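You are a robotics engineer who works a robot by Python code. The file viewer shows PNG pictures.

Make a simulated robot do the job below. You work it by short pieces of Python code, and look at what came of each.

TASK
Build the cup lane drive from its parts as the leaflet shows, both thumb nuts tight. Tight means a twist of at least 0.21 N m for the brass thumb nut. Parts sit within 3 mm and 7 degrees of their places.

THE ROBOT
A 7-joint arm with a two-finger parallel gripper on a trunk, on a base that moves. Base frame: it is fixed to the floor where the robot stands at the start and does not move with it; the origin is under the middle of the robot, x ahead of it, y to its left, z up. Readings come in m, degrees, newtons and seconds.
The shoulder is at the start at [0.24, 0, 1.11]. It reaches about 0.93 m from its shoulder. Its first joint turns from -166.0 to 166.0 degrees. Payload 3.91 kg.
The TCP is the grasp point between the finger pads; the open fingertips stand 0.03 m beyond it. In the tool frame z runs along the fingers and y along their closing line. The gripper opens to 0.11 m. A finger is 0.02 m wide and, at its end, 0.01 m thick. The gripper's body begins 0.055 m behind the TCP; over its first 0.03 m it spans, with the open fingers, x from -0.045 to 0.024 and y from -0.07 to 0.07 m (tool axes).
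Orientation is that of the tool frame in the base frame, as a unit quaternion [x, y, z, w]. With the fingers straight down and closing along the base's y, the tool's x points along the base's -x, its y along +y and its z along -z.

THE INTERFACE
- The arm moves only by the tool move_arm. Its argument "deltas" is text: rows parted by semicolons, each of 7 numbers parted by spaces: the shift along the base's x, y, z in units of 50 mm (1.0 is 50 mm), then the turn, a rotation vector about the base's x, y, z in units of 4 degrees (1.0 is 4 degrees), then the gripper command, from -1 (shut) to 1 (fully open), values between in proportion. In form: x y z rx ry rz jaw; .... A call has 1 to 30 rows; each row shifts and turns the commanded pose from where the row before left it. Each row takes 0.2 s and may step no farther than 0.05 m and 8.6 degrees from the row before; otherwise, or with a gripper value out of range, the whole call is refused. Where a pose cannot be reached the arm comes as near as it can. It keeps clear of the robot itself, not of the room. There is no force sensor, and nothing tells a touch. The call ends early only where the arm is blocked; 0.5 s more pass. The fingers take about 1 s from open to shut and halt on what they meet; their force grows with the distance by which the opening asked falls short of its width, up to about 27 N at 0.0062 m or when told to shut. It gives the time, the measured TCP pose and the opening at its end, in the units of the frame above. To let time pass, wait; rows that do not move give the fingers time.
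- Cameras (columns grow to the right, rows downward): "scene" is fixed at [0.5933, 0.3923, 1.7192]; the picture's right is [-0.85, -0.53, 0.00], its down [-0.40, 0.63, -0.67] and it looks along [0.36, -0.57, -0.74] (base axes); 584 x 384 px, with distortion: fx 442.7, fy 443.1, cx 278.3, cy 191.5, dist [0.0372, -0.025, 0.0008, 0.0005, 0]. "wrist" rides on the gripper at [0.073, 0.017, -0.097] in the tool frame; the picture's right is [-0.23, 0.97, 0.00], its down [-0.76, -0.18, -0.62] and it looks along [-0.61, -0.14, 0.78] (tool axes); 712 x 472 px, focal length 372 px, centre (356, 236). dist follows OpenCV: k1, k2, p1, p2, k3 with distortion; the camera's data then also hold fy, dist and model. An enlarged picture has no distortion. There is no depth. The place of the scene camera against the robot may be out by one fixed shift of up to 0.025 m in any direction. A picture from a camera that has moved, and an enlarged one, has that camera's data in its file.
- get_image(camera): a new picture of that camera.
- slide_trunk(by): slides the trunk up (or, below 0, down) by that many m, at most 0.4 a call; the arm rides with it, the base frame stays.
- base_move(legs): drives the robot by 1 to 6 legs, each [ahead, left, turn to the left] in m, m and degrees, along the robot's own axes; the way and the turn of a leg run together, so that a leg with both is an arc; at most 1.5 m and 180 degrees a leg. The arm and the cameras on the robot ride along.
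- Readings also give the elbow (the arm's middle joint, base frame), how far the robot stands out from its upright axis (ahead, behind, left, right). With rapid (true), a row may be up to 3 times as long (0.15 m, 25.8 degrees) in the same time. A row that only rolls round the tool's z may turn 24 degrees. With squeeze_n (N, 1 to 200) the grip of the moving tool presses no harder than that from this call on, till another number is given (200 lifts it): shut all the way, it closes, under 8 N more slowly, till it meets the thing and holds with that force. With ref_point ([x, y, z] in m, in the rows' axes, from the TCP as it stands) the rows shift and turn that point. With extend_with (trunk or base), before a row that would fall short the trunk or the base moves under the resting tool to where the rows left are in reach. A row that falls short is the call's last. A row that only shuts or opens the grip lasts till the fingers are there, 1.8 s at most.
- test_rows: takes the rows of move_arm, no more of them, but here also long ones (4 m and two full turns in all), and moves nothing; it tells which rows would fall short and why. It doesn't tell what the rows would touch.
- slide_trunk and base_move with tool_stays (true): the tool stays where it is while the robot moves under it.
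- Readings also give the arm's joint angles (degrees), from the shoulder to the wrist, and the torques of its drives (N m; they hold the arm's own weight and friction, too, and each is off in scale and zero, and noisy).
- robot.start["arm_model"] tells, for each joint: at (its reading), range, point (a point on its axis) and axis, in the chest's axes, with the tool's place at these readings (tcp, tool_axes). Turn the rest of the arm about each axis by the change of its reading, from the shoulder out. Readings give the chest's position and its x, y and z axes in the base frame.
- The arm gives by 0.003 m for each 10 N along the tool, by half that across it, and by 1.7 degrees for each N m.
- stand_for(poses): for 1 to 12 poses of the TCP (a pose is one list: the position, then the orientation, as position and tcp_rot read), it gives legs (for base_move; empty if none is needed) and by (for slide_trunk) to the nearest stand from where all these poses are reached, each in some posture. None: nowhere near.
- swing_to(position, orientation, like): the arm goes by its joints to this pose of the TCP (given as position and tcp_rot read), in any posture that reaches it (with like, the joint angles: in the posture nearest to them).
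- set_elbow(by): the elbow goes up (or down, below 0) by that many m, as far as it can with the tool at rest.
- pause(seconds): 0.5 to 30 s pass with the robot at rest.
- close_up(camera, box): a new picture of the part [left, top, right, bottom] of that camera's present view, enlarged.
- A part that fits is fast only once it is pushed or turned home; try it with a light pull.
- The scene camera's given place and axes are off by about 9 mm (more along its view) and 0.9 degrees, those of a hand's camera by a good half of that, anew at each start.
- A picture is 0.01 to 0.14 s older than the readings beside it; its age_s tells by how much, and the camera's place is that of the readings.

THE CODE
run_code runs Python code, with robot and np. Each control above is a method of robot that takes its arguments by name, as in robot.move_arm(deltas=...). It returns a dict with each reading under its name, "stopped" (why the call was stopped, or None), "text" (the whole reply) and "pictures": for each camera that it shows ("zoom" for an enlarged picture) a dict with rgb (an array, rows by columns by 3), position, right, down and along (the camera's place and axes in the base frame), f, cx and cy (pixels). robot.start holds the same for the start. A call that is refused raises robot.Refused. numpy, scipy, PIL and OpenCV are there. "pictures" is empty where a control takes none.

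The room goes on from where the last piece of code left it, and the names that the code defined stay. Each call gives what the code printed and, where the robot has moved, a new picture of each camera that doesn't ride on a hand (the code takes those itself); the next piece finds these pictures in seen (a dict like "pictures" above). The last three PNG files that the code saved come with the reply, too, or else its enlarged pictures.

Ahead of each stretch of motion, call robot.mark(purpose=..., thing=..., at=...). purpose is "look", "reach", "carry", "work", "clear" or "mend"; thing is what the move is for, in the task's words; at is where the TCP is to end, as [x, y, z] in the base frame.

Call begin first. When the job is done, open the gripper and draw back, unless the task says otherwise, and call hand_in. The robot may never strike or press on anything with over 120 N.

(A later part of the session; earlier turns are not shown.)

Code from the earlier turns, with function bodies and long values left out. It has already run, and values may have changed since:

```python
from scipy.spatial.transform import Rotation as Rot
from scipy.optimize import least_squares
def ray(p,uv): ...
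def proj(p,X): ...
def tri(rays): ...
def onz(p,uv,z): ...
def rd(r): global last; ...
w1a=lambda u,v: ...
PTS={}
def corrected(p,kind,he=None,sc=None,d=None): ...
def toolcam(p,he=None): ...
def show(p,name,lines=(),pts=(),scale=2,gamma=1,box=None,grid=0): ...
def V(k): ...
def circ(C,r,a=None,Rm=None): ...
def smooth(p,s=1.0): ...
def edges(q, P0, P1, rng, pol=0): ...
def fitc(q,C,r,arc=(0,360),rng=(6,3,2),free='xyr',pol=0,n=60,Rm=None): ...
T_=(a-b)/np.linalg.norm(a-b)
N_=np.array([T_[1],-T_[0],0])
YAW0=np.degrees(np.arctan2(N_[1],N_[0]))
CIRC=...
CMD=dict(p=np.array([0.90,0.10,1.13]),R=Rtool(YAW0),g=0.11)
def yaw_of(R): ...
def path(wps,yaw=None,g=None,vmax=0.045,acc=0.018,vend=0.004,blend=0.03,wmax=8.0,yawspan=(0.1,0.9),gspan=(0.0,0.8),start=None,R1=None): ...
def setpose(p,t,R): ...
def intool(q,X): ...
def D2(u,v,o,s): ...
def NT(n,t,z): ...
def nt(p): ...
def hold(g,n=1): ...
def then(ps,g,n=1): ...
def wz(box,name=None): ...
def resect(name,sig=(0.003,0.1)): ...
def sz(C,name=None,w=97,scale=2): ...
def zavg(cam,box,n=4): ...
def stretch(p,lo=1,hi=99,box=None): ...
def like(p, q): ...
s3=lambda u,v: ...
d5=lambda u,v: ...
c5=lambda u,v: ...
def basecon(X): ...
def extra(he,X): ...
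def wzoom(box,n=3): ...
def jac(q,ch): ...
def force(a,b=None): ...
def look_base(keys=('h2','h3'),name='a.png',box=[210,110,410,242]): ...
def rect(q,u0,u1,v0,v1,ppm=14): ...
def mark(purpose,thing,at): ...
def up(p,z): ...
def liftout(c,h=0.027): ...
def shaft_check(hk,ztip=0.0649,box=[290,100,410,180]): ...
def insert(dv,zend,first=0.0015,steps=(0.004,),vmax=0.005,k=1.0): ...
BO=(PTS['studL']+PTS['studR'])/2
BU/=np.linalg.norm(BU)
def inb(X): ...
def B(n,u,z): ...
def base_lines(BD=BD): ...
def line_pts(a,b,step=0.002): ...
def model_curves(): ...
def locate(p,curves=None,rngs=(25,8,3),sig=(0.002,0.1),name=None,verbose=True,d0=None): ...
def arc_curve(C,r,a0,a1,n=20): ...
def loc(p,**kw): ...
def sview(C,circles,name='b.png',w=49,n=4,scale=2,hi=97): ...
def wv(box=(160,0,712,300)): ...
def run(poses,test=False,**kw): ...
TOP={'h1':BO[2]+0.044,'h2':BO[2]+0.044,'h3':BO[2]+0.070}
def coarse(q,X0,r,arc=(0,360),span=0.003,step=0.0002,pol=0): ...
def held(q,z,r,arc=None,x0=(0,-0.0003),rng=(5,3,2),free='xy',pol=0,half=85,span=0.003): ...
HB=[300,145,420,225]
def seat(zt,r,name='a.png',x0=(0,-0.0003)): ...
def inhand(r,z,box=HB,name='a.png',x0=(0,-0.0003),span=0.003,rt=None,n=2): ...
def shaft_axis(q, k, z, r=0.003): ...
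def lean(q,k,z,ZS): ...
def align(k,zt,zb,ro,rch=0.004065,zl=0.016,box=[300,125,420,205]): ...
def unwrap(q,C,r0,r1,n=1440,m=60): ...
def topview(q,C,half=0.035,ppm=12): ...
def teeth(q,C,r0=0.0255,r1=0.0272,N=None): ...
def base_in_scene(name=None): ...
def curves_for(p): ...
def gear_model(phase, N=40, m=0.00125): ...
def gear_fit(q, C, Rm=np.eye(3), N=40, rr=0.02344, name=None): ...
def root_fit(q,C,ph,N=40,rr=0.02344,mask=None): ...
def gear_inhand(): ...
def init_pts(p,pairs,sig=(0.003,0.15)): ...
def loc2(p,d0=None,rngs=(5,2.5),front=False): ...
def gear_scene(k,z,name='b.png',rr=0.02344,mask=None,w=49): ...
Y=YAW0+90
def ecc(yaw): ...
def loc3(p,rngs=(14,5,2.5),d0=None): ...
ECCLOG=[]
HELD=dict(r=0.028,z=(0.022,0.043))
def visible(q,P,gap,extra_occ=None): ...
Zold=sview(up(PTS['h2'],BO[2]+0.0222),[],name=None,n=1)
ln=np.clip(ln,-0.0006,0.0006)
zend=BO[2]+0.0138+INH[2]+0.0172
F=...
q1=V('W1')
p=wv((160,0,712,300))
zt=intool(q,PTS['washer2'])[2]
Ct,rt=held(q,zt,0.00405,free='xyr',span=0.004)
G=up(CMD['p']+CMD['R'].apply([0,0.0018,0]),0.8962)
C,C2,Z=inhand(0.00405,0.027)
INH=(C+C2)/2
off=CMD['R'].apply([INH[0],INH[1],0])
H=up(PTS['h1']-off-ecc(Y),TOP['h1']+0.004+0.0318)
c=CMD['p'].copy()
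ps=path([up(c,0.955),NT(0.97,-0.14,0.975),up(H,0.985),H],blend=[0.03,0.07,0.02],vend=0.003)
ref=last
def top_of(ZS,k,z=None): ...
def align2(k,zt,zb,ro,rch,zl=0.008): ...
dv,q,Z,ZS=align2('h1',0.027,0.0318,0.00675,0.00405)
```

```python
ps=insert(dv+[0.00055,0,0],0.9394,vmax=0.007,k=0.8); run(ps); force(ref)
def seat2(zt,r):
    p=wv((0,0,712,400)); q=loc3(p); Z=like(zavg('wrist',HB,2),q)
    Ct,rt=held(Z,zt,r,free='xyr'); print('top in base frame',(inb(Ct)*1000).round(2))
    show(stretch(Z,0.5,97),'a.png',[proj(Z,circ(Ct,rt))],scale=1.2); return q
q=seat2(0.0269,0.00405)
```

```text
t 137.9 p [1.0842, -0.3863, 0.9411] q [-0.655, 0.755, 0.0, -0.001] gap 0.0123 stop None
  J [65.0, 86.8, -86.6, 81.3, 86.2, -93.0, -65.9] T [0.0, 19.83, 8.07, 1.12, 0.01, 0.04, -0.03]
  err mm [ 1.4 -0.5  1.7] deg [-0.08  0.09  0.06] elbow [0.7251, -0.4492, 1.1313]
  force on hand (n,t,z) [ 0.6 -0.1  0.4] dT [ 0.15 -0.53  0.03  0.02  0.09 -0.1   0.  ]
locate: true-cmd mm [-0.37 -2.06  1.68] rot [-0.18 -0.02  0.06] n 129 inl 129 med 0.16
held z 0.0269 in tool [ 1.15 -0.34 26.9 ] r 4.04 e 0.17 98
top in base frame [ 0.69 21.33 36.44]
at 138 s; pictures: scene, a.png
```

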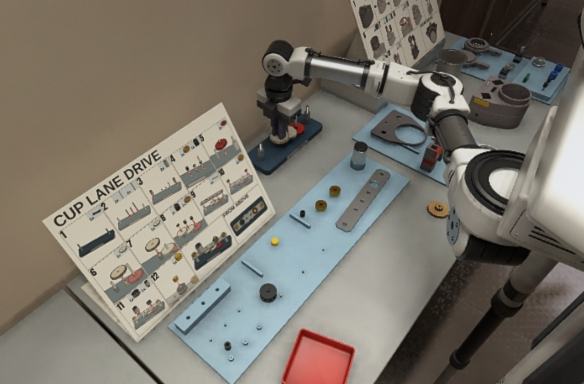

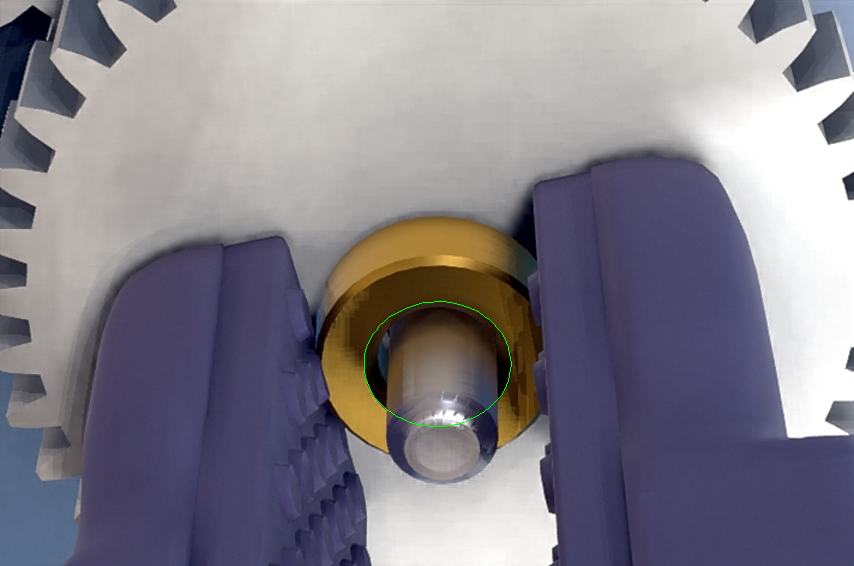

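```python
c=CMD['p'].copy()
mark('clear','brass washer',up(c,0.975))
run(hold(0.020))
G=up(PTS['black3']-0.003*T_+np.array([-0.0004,0.0018,0]),0.9008)
mark('reach','black spacer',G)
ps=path([up(c,0.98),NT(0.97,-0.15,0.972),up(G,0.95),G],blend=[0.02,0.07,0.028],g=0.021,vend=0.003); ps=then(ps,0.0); run(ps)
C,C2,Z=inhand(0.004065,0.0222,x0=(-0.003,-0.0003)); INH=(C+C2)/2
```

```text
t 138.4 p [1.0841, -0.3863, 0.9411] q [-0.655, 0.755, -0.001, -0.001] gap 0.0203 stop None
  J [65.0, 86.8, -86.6, 81.3, 86.2, -92.9, -65.9] T [-0.09, 19.39, 7.39, 1.04, 0.0, 0.05, -0.07]
  err mm [ 1.3 -0.5  1.7] deg [-0.16  0.01  0.06] elbow [0.7251, -0.4492, 1.1313]
t 141.7 p [0.9048, -0.2114, 0.9008] q [-0.656, 0.755, 0.0, -0.002] gap 0.012 stop None
  J [76.4, 81.4, -94.7, 129.2, 80.4, -91.9, -29.0] T [-0.07, 14.32, 7.7, 1.69, 0.03, 0.05, -0.06]
  err mm [-1.6  0.5  0. ] deg [-0.15  0.17  0.15] elbow [0.6619, -0.4766, 1.0992]
held z 0.0222 in tool [-3.12 -0.41 22.2 ] r 4.1 e 0.17 113
  by size [-2.52 -0.29 21.33]
at 142 s; pictures: scene, a.png
```

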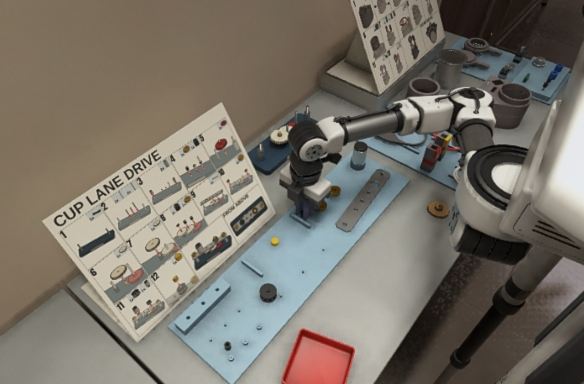

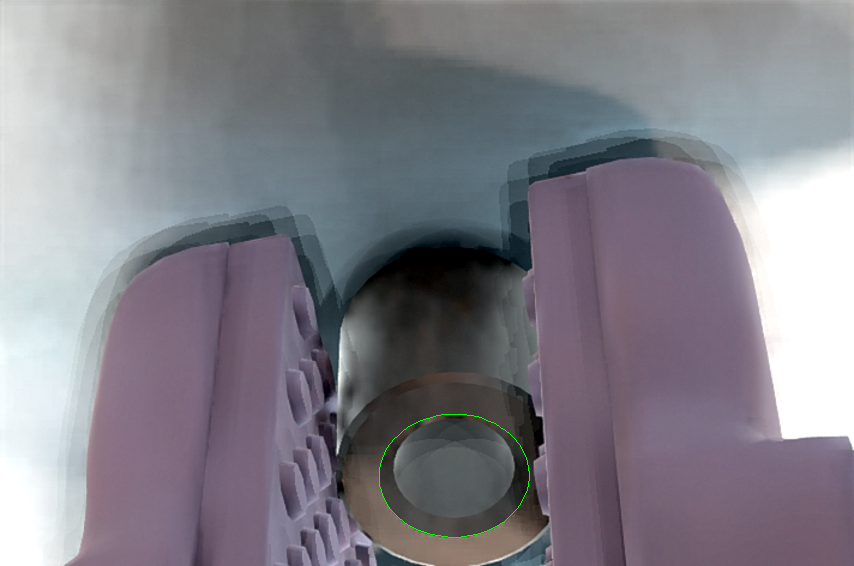

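```python
E90=np.array([-0.0007,-0.0018,0.0009])
off=CMD['R'].apply([INH[0],INH[1],0])
H=up(PTS['h2']+[0.0008,0.0004,0]-off-E90,TOP['h2']+0.003+0.0355)
mark('carry','black spacer',up(H,0.935))
c=CMD['p'].copy()
ps=path([up(c,0.96),up(H,0.995),H],blend=[0.04,0.025],vend=0.003); run(ps); ref=last
HELD.update(r=0.011,z=(0.02,0.037))
def inhand(r,z,box=[300,150,420,230],name='a.png',x0=None,span=0.003,n=2):
    if x0 is None: x0=(INH[0],-0.0003)
    Z=toolcam(zavg('wrist',box,n)); smooth(Z); Z['Rt']=np.eye(3); Z['t']=np.zeros(3)
    C,rr=held(Z,z,r,free='xyr',x0=x0,span=span); 
    C2=Z['position']+(C-Z['position'])*r/rr; print('  by size',(C2*1000).round(2))
    if name: show(stretch(Z,0.5,95),name,[proj(Z,circ(C,rr))],scale=1.2)
    return C,C2,Z
dv,q,Z,ZS=align2('h2',0.0217,0.0355,0.00625,0.004065,zl=0.012)
```

```text
t 144.3 p [1.0766, -0.4236, 0.961] q [-0.656, 0.755, 0.0, -0.002] gap 0.012 stop None
  J [66.6, 88.7, -85.8, 78.0, 87.7, -94.0, -70.8] T [-0.5, 20.71, 8.39, 0.91, -0.07, 0.1, -0.03]
  err mm [-1.5 -0.8  0.8] deg [-0.15  0.17  0.15] elbow [0.7207, -0.458, 1.143]
locate: true-cmd mm [-0.65 -0.13  1.03] rot [-0.17  0.13  0.08] n 140 inl 140 med 0.18
held z 0.0217 in tool [-2.76 -0.34 21.7 ] r 4.06 e 0.16 106
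  by size [-2.83 -0.35 21.81]
scene silhouette (array([0.8612, 0.5082, 0.    ]), np.float64(nan), [nan, np.float64(1.186153822488556)])
wrist silhouette (array([-0.9436,  0.3311,  0.    ]), np.float64(-0.000726258285634262), [np.float64(-0.6779992639905514), np.float64(-0.7745173072779725)])
to upright axis [-0.76 -1.94 -3.96]
at 144 s; pictures: scene, b.png, a.png
```

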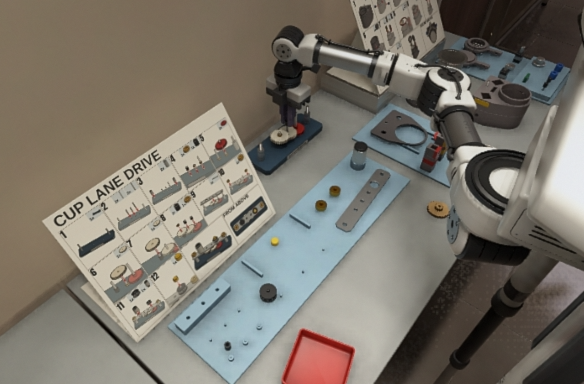

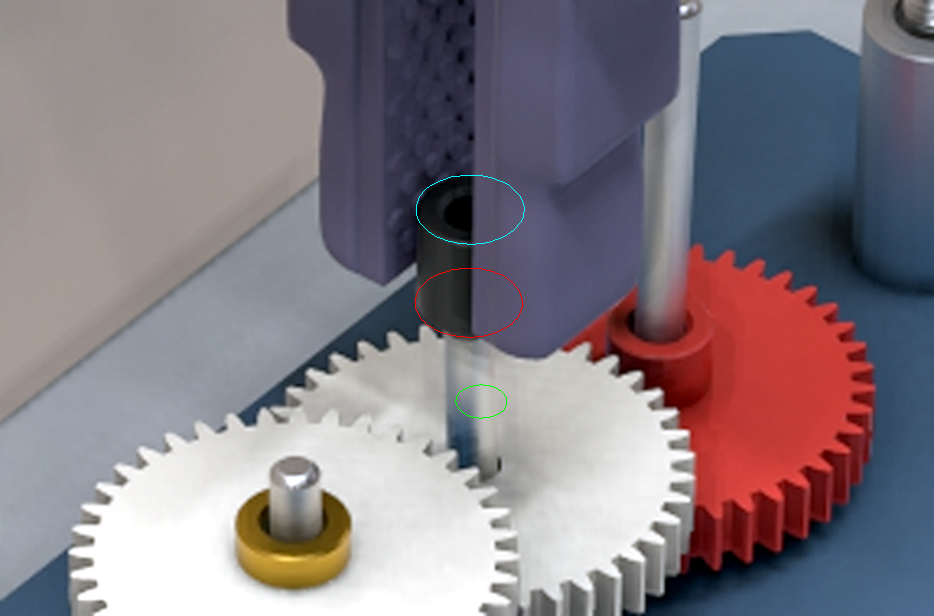

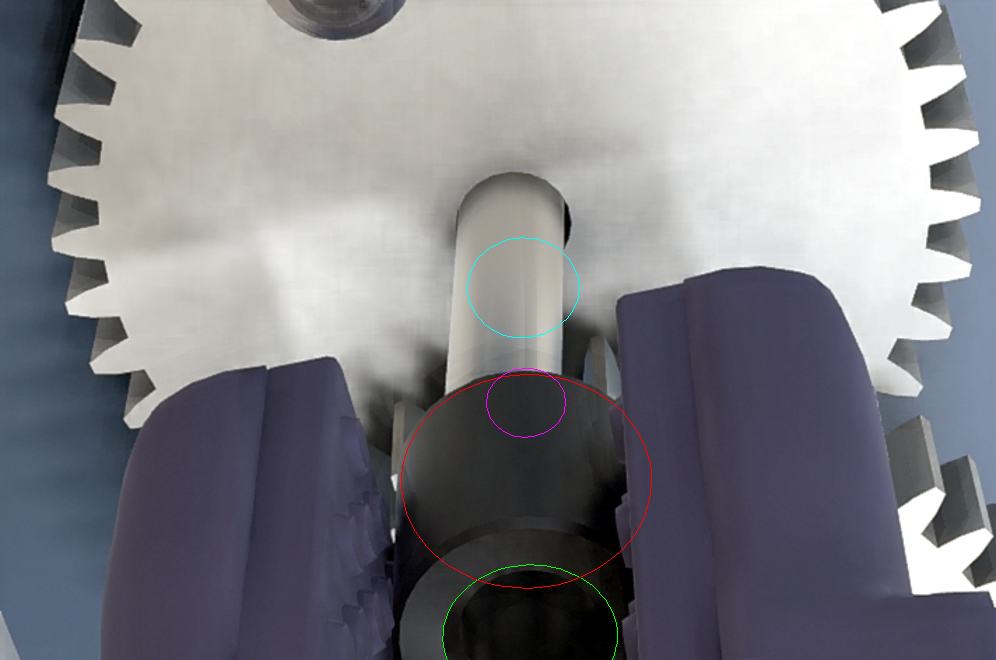

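```python
ln=np.array([0.0014,0.00055,0]); c=CMD['p']+0.85*(np.r_[dv[:2],0]+ln)
ps=[(up(c-ln*f,z),CMD['R'],0.0) for z,f in((0.9588,0),(0.9565,0),(0.953,0),(0.947,0.3),(0.941,0.7),(0.937,0.9),(0.9343,0.9))]
run(ps); force(ref)
HB=[300,150,420,230]
def seat2(zt,r):
    p=wv((0,0,712,400)); q=loc3(p); Z=like(zavg('wrist',HB,2),q)
    Ct,rt=held(Z,zt,r,free='xyr',x0=(INH[0],-0.0003)); print('top in base frame',(inb(Ct)*1000).round(2))
    show(stretch(Z,0.5,97),'a.png',[proj(Z,circ(Ct,rt))],scale=1.2); return q
q=seat2(0.0217,0.004065)
```

```text
t 145.9 p [1.0755, -0.4244, 0.9361] q [-0.656, 0.755, 0.0, -0.002] gap 0.012 stop None
  J [66.9, 86.5, -86.9, 77.9, 85.8, -92.4, -71.2] T [-0.46, 19.53, 7.55, 0.36, -0.12, 0.15, -0.1]
  err mm [-1.9  0.   1.8] deg [-0.15  0.17  0.15] elbow [0.7185, -0.4577, 1.131]
  force on hand (n,t,z) [-0.4  0.3  2.6] dT [ 0.04 -1.18 -0.84 -0.55 -0.05  0.05 -0.07]
locate: true-cmd mm [-0.65 -0.15  1.4 ] rot [-0.17  0.11  0.08] n 127 inl 127 med 0.18
held z 0.0217 in tool [-2.97 -0.41 21.7 ] r 3.95 e 0.45 70
top in base frame [  0.12 -11.68  36.24]
at 146 s; pictures: scene, a.png
```

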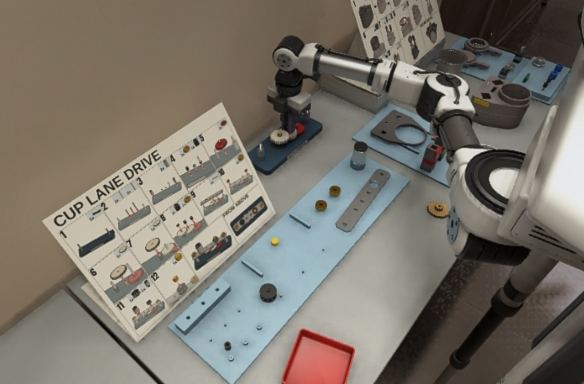

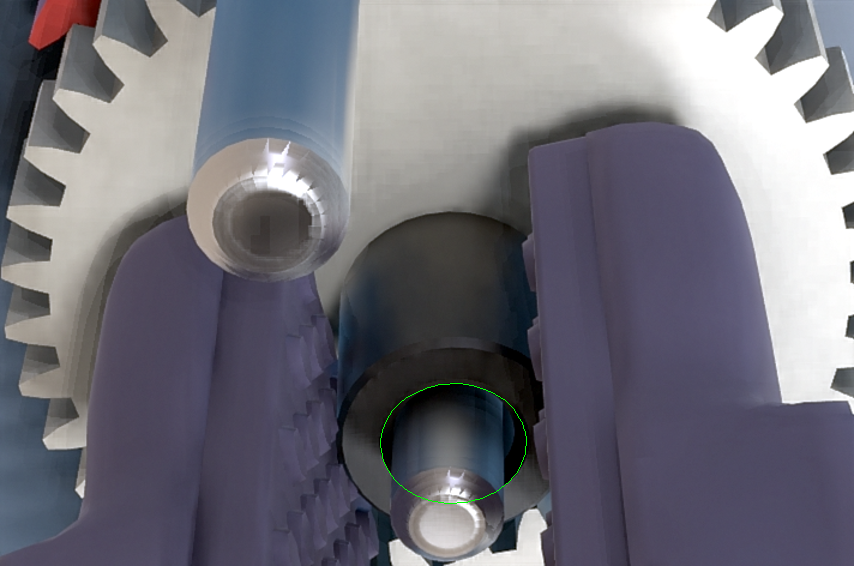

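```python
Z=like(zavg('wrist',HB,1),q)
LN3=onz(Z,D2(263,224,(0,0),1.2),TOP['h3'])-up(PTS['h3'],TOP['h3']); print('long shaft lean',LN3*1000)
c=CMD['p'].copy()
mark('clear','black spacer',up(c,0.98))
run(hold(0.020))
Y=YAW0
G=up(PTS['black1']+0.002*N_+np.array([0.0003,0.0005,0]),0.9008)
mark('reach','black spacer',G)
ps=path([up(c,0.995),NT(0.94,-0.12,0.985),up(G,0.95),G],blend=[0.02,0.1,0.03],g=0.021,yaw=Y,yawspan=(0.15,0.8),vend=0.003); ps=then(ps,0.0); run(ps)
C,C2,Z=inhand(0.004065,0.0217,x0=(0.002,-0.0003)); INH=(C+C2)/2
```

```text
long shaft lean [-0.0245 -0.1169  0.    ]
t 146.7 p [1.076, -0.4242, 0.9342] q [-0.656, 0.755, 0.0, -0.002] gap 0.0201 stop None
  J [66.9, 86.4, -86.9, 78.0, 85.7, -92.4, -71.2] T [-0.01, 20.99, 8.41, 1.07, -0.04, 0.11, -0.05]
  err mm [-1.4  0.2 -0.1] deg [-0.15  0.17  0.15] elbow [0.7166, -0.4555, 1.1266]
t 151.8 p [0.8697, 0.1468, 0.9017] q [0.07, 0.998, -0.002, -0.001] gap 0.0114 stop None
  J [17.1, 85.6, -94.3, 116.8, 84.3, -88.3, 107.8] T [-0.05, 15.88, 8.27, 1.31, 0.07, 0.09, -0.03]
  err mm [-0.3 -0.1  0.9] deg [-0.22  0.13  0.15] elbow [0.8973, -0.2133, 1.1219]
held z 0.0217 in tool [ 1.41 -0.46 21.7 ] r 4.09 e 0.19 115
  by size [ 1.96 -0.35 20.87]
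at 152 s; pictures: scene, a.png
```

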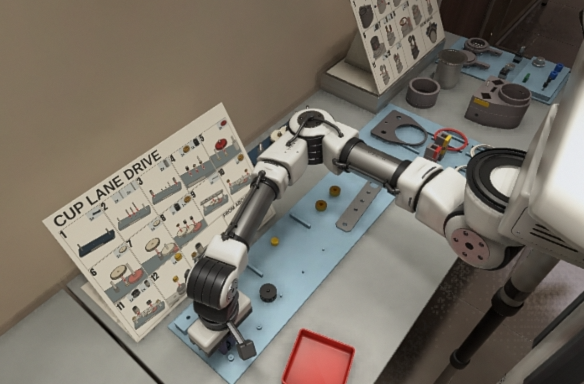

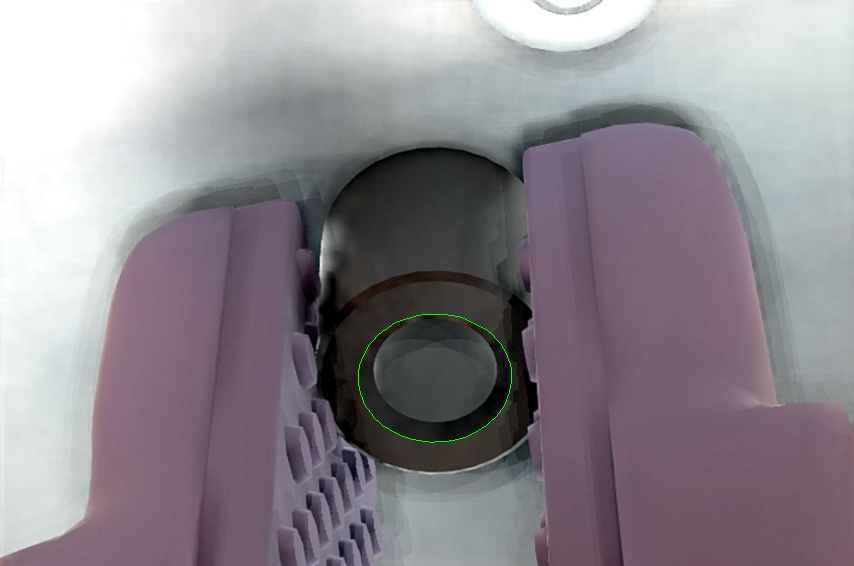

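```python
E0=np.array([-0.0006,0.0,0.0004])
off=CMD['R'].apply([INH[0],INH[1],0])
H=up(PTS['h3']-off-E0,TOP['h3']+0.003+0.0352)
mark('carry','black spacer',up(H,0.935))
c=CMD['p'].copy()
ps=path([up(c,0.96),NT(0.95,-0.13,0.995),up(H,1.01),H],blend=[0.035,0.1,0.02],vend=0.003); run(ps); ref=last
def loc3(p,rngs=(14,5,2.5),d0=None):
    cs=curves_for(corrected(p,'wrist')); yw=yaw_of(p['cmd'][1])-YAW0
    if abs(yw)>70: cs=model_curves()+cs[10:]
    if d0 is None: d0=np.r_[0.5*ecc(yw+YAW0),0,0,0]
    q=locate(p,cs,rngs=rngs,d0=d0); ECCLOG.append((yw,p['cmd'][0].copy(),q['t']-p['cmd'][0])); return q
dv,q,Z,ZS=align2('h3',0.0213,0.0351,0.00625,0.004065,zl=0.016)
```

```text
t 156.0 p [1.0738, -0.4557, 0.9871] q [0.07, 0.998, -0.002, -0.001] gap 0.0113 stop None
  J [67.1, 87.7, -82.3, 73.7, 85.5, -96.8, 14.0] T [-0.11, 21.34, 8.15, 1.49, -0.04, 0.11, -0.02]
  err mm [-1.3 -0.2  1.2] deg [-0.22  0.13  0.15] elbow [0.7151, -0.4583, 1.1518]
locate: true-cmd mm [-1.59  0.01  0.85] rot [-0.23  0.13  0.13] n 194 inl 181 med 0.18
held z 0.0213 in tool [ 1.58 -0.41 21.3 ] r 4.07 e 0.18 120
  by size [ 1.76 -0.37 21.03]
scene silhouette (array([0.872 , 0.4895, 0.    ]), np.float64(-0.0008060477049676904), [np.float64(-0.8824881537267903), np.float64(-0.7296072562085905)])
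wrist silhouette (array([0.3452, 0.9385, 0.    ]), np.float64(-0.0010617618018793368), [np.float64(-1.0835760398788035), np.float64(-1.0399475638798703)])
to upright axis [ 1.06  0.12 -4.09]
at 156 s; pictures: scene, b.png, a.png
```

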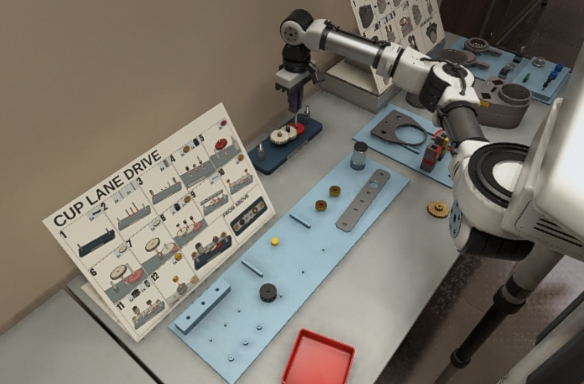

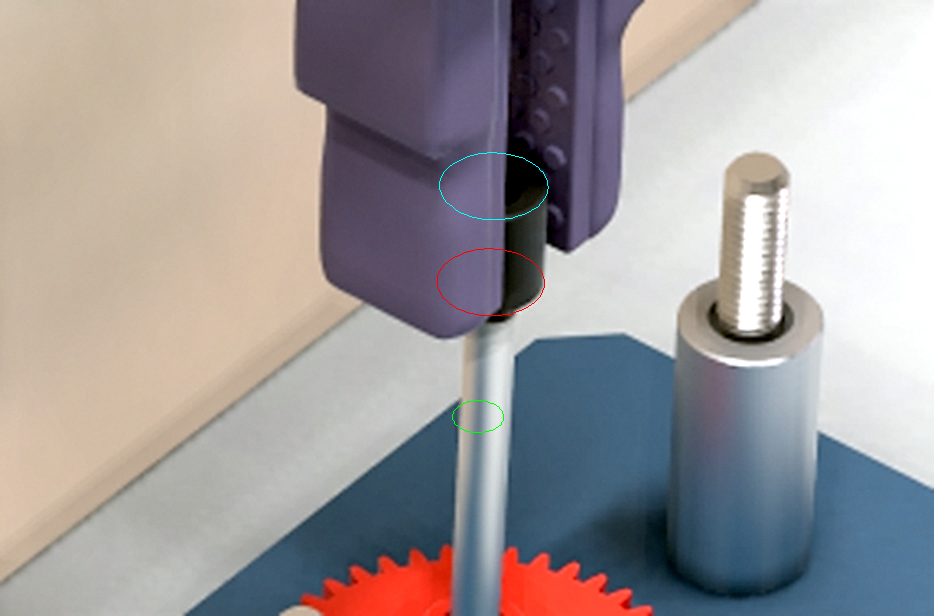

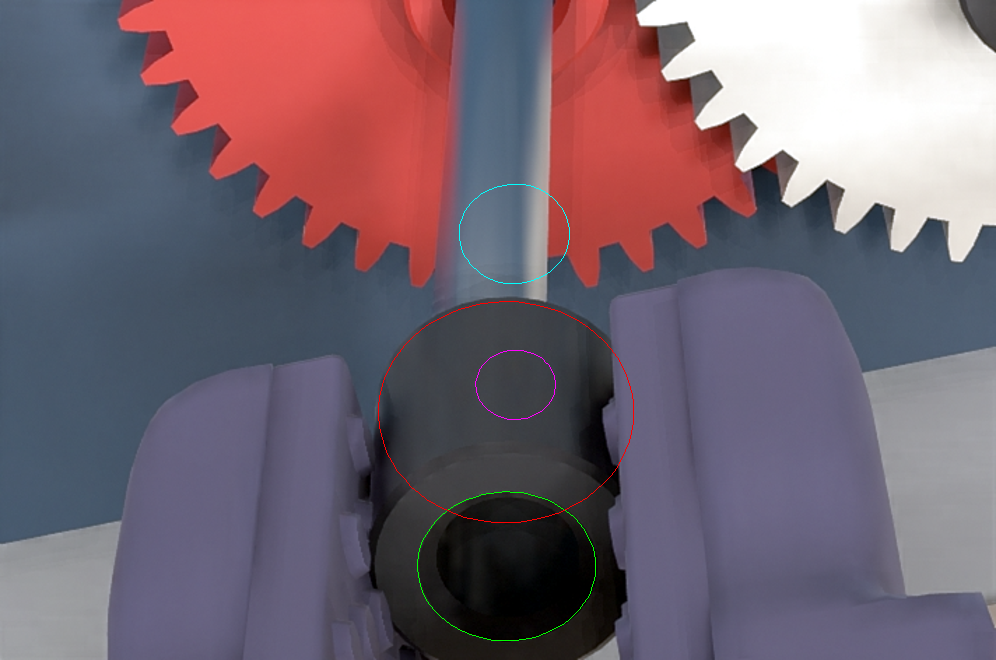

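```python
ln=np.array([-0.0004,-0.00136,0]); c=CMD['p']+0.85*(np.r_[dv[:2],0]+ln)
ps=[(up(c-ln*f,z),CMD['R'],0.0) for z,f in((0.984,0),(0.982,0),(0.9785,0),(0.972,0.2),(0.961,0.55),(0.949,0.85),(0.941,0.9),(0.936,0.9),(0.9333,0.9))]
run(ps); force(ref)
q=seat2(0.0212,0.004065)
def tops(q,ZS,keys=('h1','h2','h3'),name='b.png'):
    LNs=[];LNw=[]
    for k in keys:
        X0=up(PTS[k],TOP[k]); rays=[]
        for v,L_ in((q,LNw),(ZS,LNs)):
            X1=coarse(v,X0,0.002,span=0.0022,step=0.0001); C,r_,e,n=fitc(v,X1,0.002,rng=(3,2),free='xy'); rays.append(ray(v,proj(v,C))); L_.append(proj(v,circ(C,0.002))); print('  ',k,(inb(C)*1000).round(2),round(e,2),n)
        X,e=tri(rays); print(k,'top',(inb(X)*1000).round(2),np.round(np.array(e)*1000,2))
    return LNw,LNs
ZS=sview(up(PTS['h2'],0.925),[],name=None)
LNw,LNs=tops(q,ZS)
show(stretch(ZS,0.5,99),'b.png',LNs,scale=2); show(q,'c.png',LNw,scale=1,box=[1100,400,2500,1400],gamma=0.7)
```

```text
t 158.2 p [1.0737, -0.456, 0.9355] q [0.07, 0.998, -0.002, -0.001] gap 0.0113 stop None
  J [67.2, 83.2, -84.4, 73.7, 81.7, -93.6, 13.8] T [0.01, 19.98, 7.48, 1.82, -0.08, 0.11, -0.01]
  err mm [-2.3 -0.7  2.2] deg [-0.22  0.13  0.15] elbow [0.7175, -0.4588, 1.1241]
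  force on hand (n,t,z) [ 0.1 -0.1  2.3] dT [ 0.12 -1.36 -0.67  0.33 -0.04  0.    0.01]
locate: true-cmd mm [-1.62  0.38  1.62] rot [-0.21  0.17  0.11] n 165 inl 154 med 0.27
held z 0.0212 in tool [ 1.64 -0.39 21.2 ] r 4.07 e 0.19 92
top in base frame [ -0.2  -45.42  35.98]
   h1 [ 0.39 21.79 44.  ] 0.38 36
   h1 [ 1.12 21.69 44.  ] 0.41 39
h1 top [ 0.72 21.87 44.03] [0.29 0.29]
   h2 [  0.63 -13.69  44.  ] 0.66 48
   h2 [  1.04 -14.16  44.  ] 0.43 52
h2 top [  0.56 -13.73  44.37] [0.16 0.16]
   h3 [ -0.17 -45.67  70.  ] 0.22 49
   h3 [ -2.24 -44.54  70.  ] 0.61 32
h3 top [ -1.01 -45.51  69.72] [0.81 0.81]
at 158 s; pictures: scene, a.png, b.png, c.png
```

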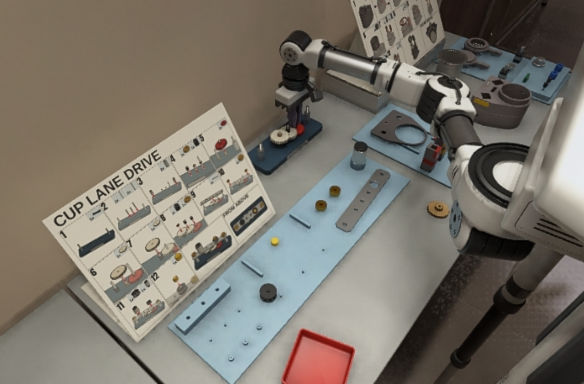

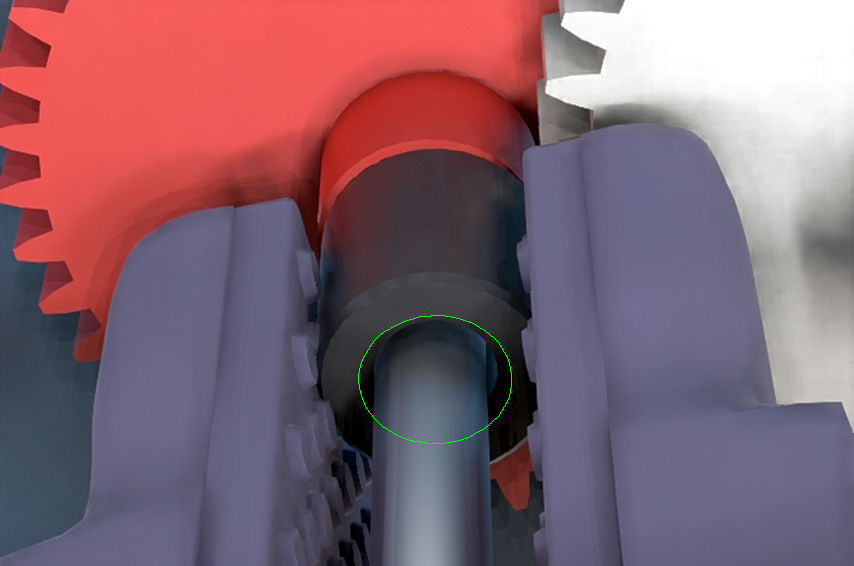

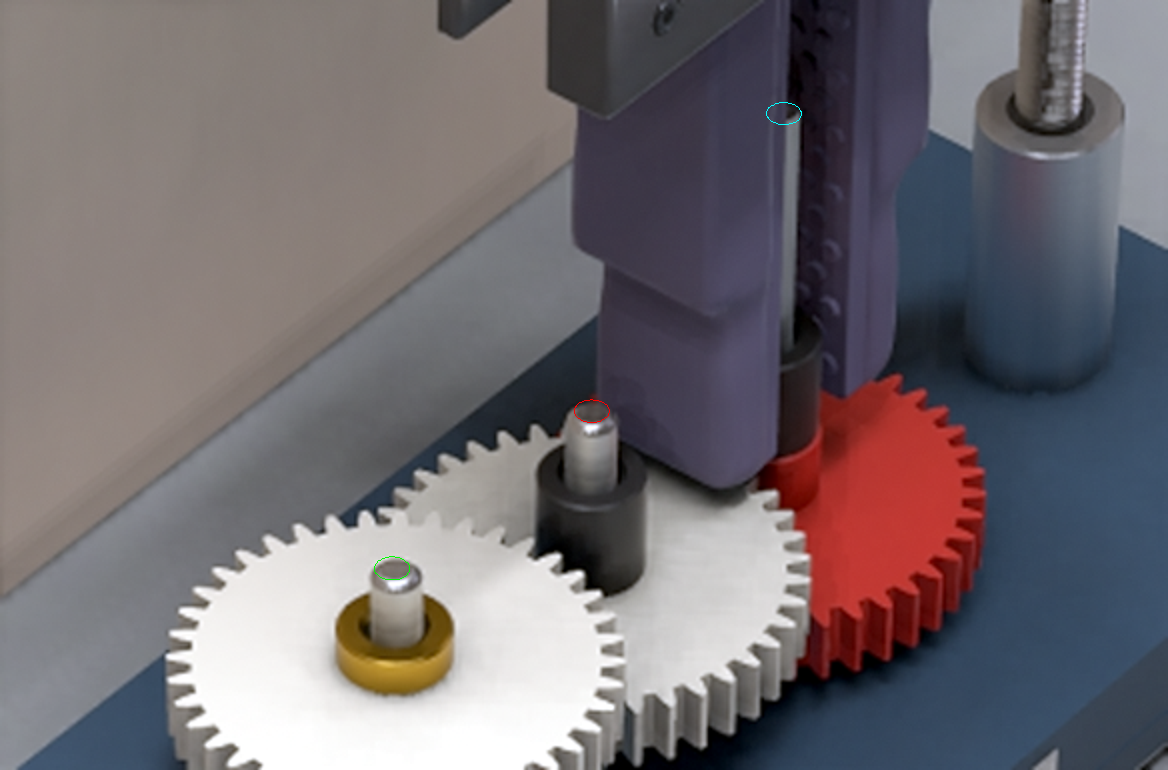

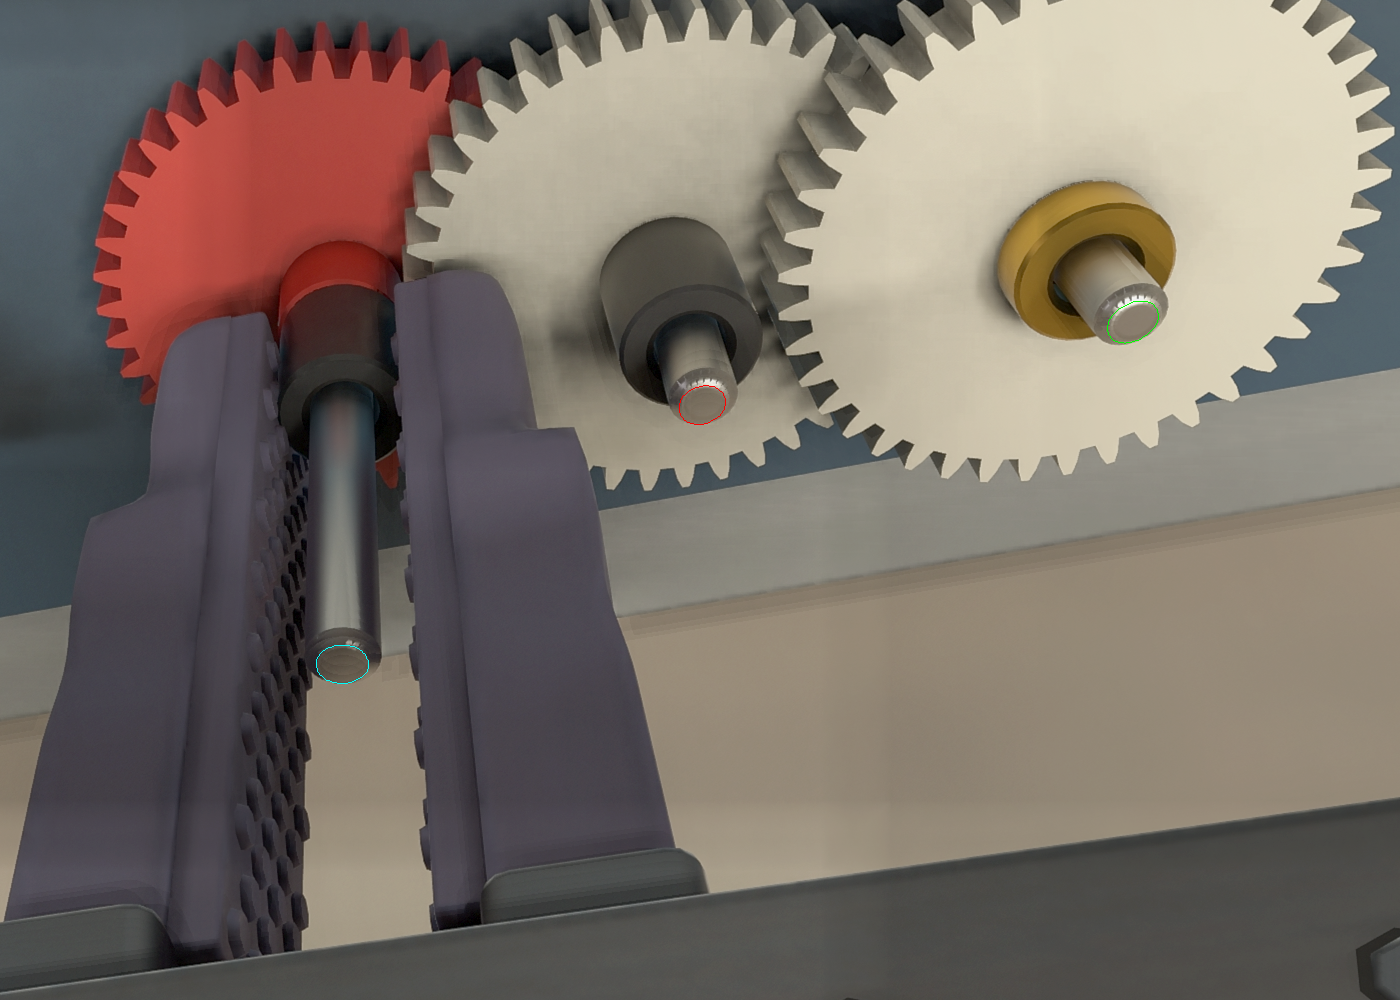

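```python
q1=V('W1'); zp=PTS['pl_e1'][2]
PO=(PTS['pl_e1']+PTS['pl_e2'])/2; PU=PTS['pl_e1']-PTS['pl_e2']; PU[2]=0; print('len',np.linalg.norm(PU),zp); PU/=np.linalg.norm(PU); PN=np.array([PU[1],-PU[0],0])
inp=lambda X:np.array([(X-PO)@PN,(X-PO)@PU])*1000
for uv in((820,141),(874,177),(925,295),(908,341),(55,519),(400,240),(500,430)): print(inp(onz(q1,w1a(*uv),zp)).round(1))
for k in PTS:
    if k.startswith('pl_'): print(k,inp(PTS[k]).round(2))
q7=V('W7')
for k in('pl_e2','pl_big','pl_h1','pl_h2','pl_h3'):
    C,r_,e,n=fitc(q1,PTS[k],CIRC[k],rng=(4,2)); print(k,round(r_*1000,2),round(e,2))
PY=np.degrees(np.arctan2(PU[1],PU[0])); print('plate azimuth',PY,'target azimuth',np.degrees(np.arctan2(BU[1],BU[0])))
```

```text
len 0.1995182023431147 0.8715562693317477
[  19.8 -108.2]
[  11.5 -116.1]
[ -11.9 -116.1]
[ -20.  -108.1]
[-19.6 107.8]
[ 19.2 -10.5]
[-20.6  -7.7]
pl_big [ 0.12 55.7 ]
pl_e1 [ 0.   99.76]
pl_e2 [ -0.   -99.76]
pl_h1 [ 0.13 21.79]
pl_h2 [  0.09 -11.86]
pl_h3 [  0.08 -45.7 ]
pl_e2 5.81 0.15
pl_big 12.38 0.24
pl_h1 4.93 0.21
pl_h2 4.93 0.16
pl_h3 4.93 0.18
plate azimuth -92.67414760229137 target azimuth 82.15868256630884
at 158 s; pictures: none, as the robot has not moved
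```

```python
c=CMD['p'].copy()
mark('clear','black spacer',up(c,0.99))
run(hold(0.020))
YP=PY
G=up(PO-0.002*PU-np.array([0.0003,-0.0005,0]),0.8965)
mark('reach','top plate',G)
ps=path([up(c,1.0),up(G,0.975),G],blend=[0.018,0.04],g=0.053,gspan=(0.2,0.7),yaw=YP,yawspan=(0.17,0.85),vend=0.003); print(len(ps)); run(ps)
p=wv((0,0,712,400)); q=corrected(p,'wrist')
PLH=dict(e1=(0.0998,0.0058),big=(0.0557,0.01235),h1=(0.0216,0.00493),h2=(-0.01215,0.00493),h3=(-0.0459,0.00493),e2=(-0.0998,0.0058))
def plate_curves(C,R):
    # C centre, R columns: across, along, up
    cs=[]
    for k,(u,r) in PLH.items():
        for a0 in (0,180):
            a=np.radians(np.linspace(a0,a0+170,16)); cs.append((circ(C+R[:,1]*u,r,a,R),circ(C+R[:,1]*u,r*1.05,a,R)))
    O=[(-0.02,-0.108),(-0.02,0.108),(-0.012,0.116),(0.012,0.116),(0.02,0.108),(0.02,-0.108),(0.012,-0.116),(-0.012,-0.116)]
    for i in range(8):
        a,b=[C+R[:,0]*x+R[:,1]*y for x,y in(O[i],O[(i+1)%8])]; P=line_pts(a,b,0.003); nr=np.cross(b-a,R[:,2]); nr/=np.linalg.norm(nr)
        if nr@((a+b)/2-C)<0: nr=-nr
        cs.append((P,P+nr*0.001))
    return cs
def plate_fit(p,C0,R0m,rngs=(14,5,2.5),holes_only=True,name='a.png'):
    tq=toolcam(p); tq['Rt']=np.eye(3); tq['t']=np.zeros(3); x=np.zeros(6); base=plate_curves(np.zeros(3),np.eye(3))
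    if holes_only: base=base[:12]
    T=lambda x,P:C0+x[:3]+P@(Rot.from_rotvec(x[3:]).as_matrix()@R0m).T
    old=dict(HELD); HELD.update(r=0)
    for R_ in rngs:
        Ps=[];Es=[];Ns=[]
        for P,P1 in base:
            m=visible(tq,T(x,P),p['gap'])
            if m.sum()<3: continue
            e,nn,ok=edges(tq,T(x,P[m]),T(x,P1[m]),R_); Ps.append(P[m][ok]);Es.append(e[ok]);Ns.append(nn[ok])
        P,E,Nn=map(np.concatenate,(Ps,Es,Ns)); g=lambda x:((proj(tq,T(x,P))-E)*Nn).sum(1)
        for sc_ in (R_/2,R_/4,max(R_/8,0.6),max(R_/8,0.6)):
            w=1/np.sqrt(1+(g(x)/sc_)**2); x=least_squares(lambda x:np.r_[w*g(x),x[:3]/0.005,x[3:]/np.radians([0.2,1,1])],x,x_scale=1e-3).x
    HELD.update(old); r=g(x); C=C0+x[:3]; R=Rot.from_rotvec(x[3:]).as_matrix()@R0m
    print('plate in tool',(C*1000).round(2),'rot',np.degrees(x[3:]).round(2),'n',len(r),'inl',(np.abs(r)<1).sum())
    if name: show(tq,name,[(proj(tq,P),'lime') for P,_ in plate_curves(C,R) if ((P-tq['position'])@tq['along']>0.02).all()],scale=0.65)
    return C,R
R0m=np.array([[0,-1,0],[-1,0,0],[0,0,-1.]]).T; print(np.linalg.det(R0m))
R0m=np.array([[0,-1,0],[-1,0,0],[0,0,-1.]])
C0=intool(q,PO); print(C0*1000)
Cp,Rp=plate_fit(p,C0,R0m)
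```

```text
t 159.0 p [1.0745, -0.455, 0.9336] q [0.07, 0.998, -0.002, -0.001] gap 0.0203 stop None
  J [67.2, 83.1, -84.4, 73.7, 81.7, -93.5, 13.8] T [0.03, 21.69, 8.1, 1.45, 0.07, 0.05, -0.06]
  err mm [-1.5  0.3  0.3] deg [-0.22  0.13  0.15] elbow [0.715, -0.4576, 1.1228]
17
t 162.7 p [0.801, -0.3331, 0.8977] q [0.723, 0.691, 0.002, -0.002] gap 0.052 stop None
  J [106.8, 79.5, -97.2, 137.1, 77.9, -92.7, 123.2] T [0.34, 12.07, 5.47, 1.96, -0.13, 0.26, 0.0]
  err mm [-1.3  0.6  1.2] deg [ 0.32 -0.01  0.08] elbow [0.4723, -0.4878, 1.0949]
1.0
[-2.3502  1.0079 25.3124]
plate in tool [-2.19  0.85 24.6 ] rot [0.01 0.3  1.31] n 33 inl 27
at 163 s; pictures: scene, a.png
```

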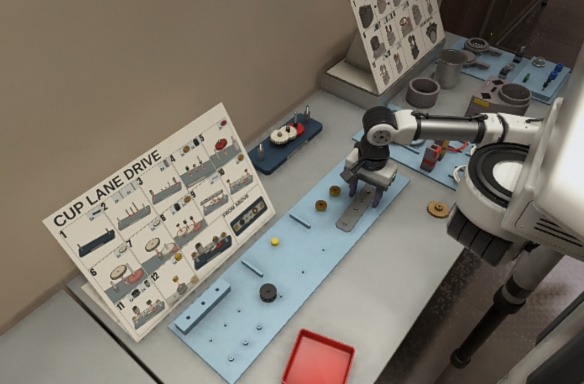

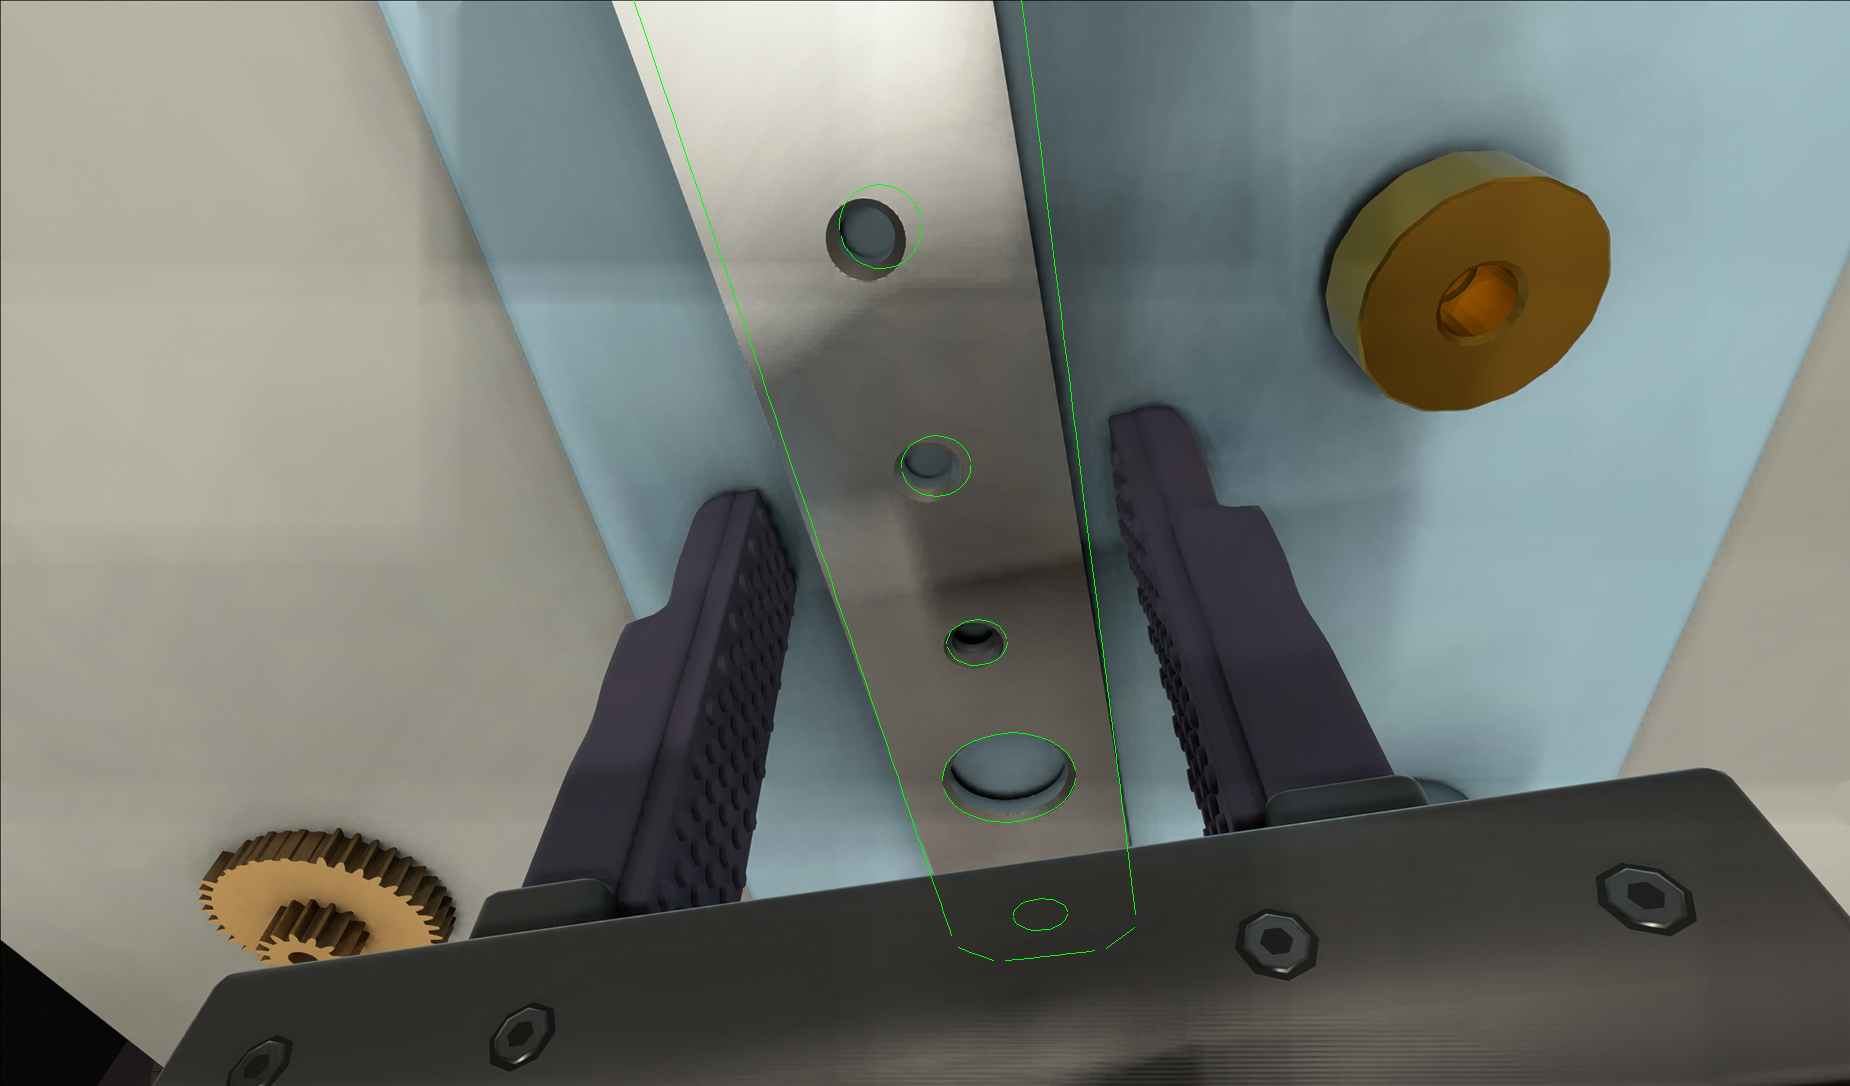

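```python
def plate_init(p,uvs):
    tq=toolcam(p); Pm=np.array([[0,PLH[k][0],0] for k in uvs]); uv=np.array(list(uvs.values()))
    f=lambda x:np.r_[(proj(tq,x[:3]+Pm@(Rot.from_rotvec(x[3:]).as_matrix()@R0m).T)-uv).ravel(),x[3:]/np.radians([0.1,0.5,1])]
    s=least_squares(f,[0,0,0.026,0,0,0],x_scale=1e-3); print('init',s.x[:3]*1000,np.degrees(s.x[3:]),s.fun.round(1)); return s.x[:3],Rot.from_rotvec(s.x[3:]).as_matrix()@R0m
C0,Ri=plate_init(p,dict(h3=d5(866,240),h2=d5(930,471),h1=d5(974,645),big=d5(1008,779)))
Cp,Rp=plate_fit(p,C0,Ri,rngs=(4,2.5),holes_only=False,name=None)
run(hold(0.0))
p=wv((0,0,712,400))
Cp,Rp=plate_fit(p,np.r_[Cp[0],-0.0003,Cp[2]],R0m,rngs=(7,4,2.5),holes_only=False)
```

```text
init [-3.7624 -0.43   26.3423] [-0.      0.0707  0.1422] [ 1.7 -0.6 -2.7  1.3 -0.6 -0.8  1.6  0.  -0.   0.1  0.1]
plate in tool [-3.85 -0.54 26.29] rot [-0.04 -0.39 -0.14] n 191 inl 179
t 164.0 p [0.8008, -0.3331, 0.8979] q [0.723, 0.69, 0.0, -0.003] gap 0.0395 stop None
  J [106.7, 79.6, -97.2, 137.1, 77.9, -92.9, 123.4] T [0.08, 12.42, 5.8, 1.83, -0.14, 0.17, -0.01]
  err mm [-1.5  0.6  1.4] deg [ 0.25  0.24 -0.  ] elbow [0.4752, -0.488, 1.092]
plate in tool [-3.89 -0.4  26.44] rot [-0.08 -0.16 -0.06] n 155 inl 140
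at 164 s; pictures: scene, a.png
```

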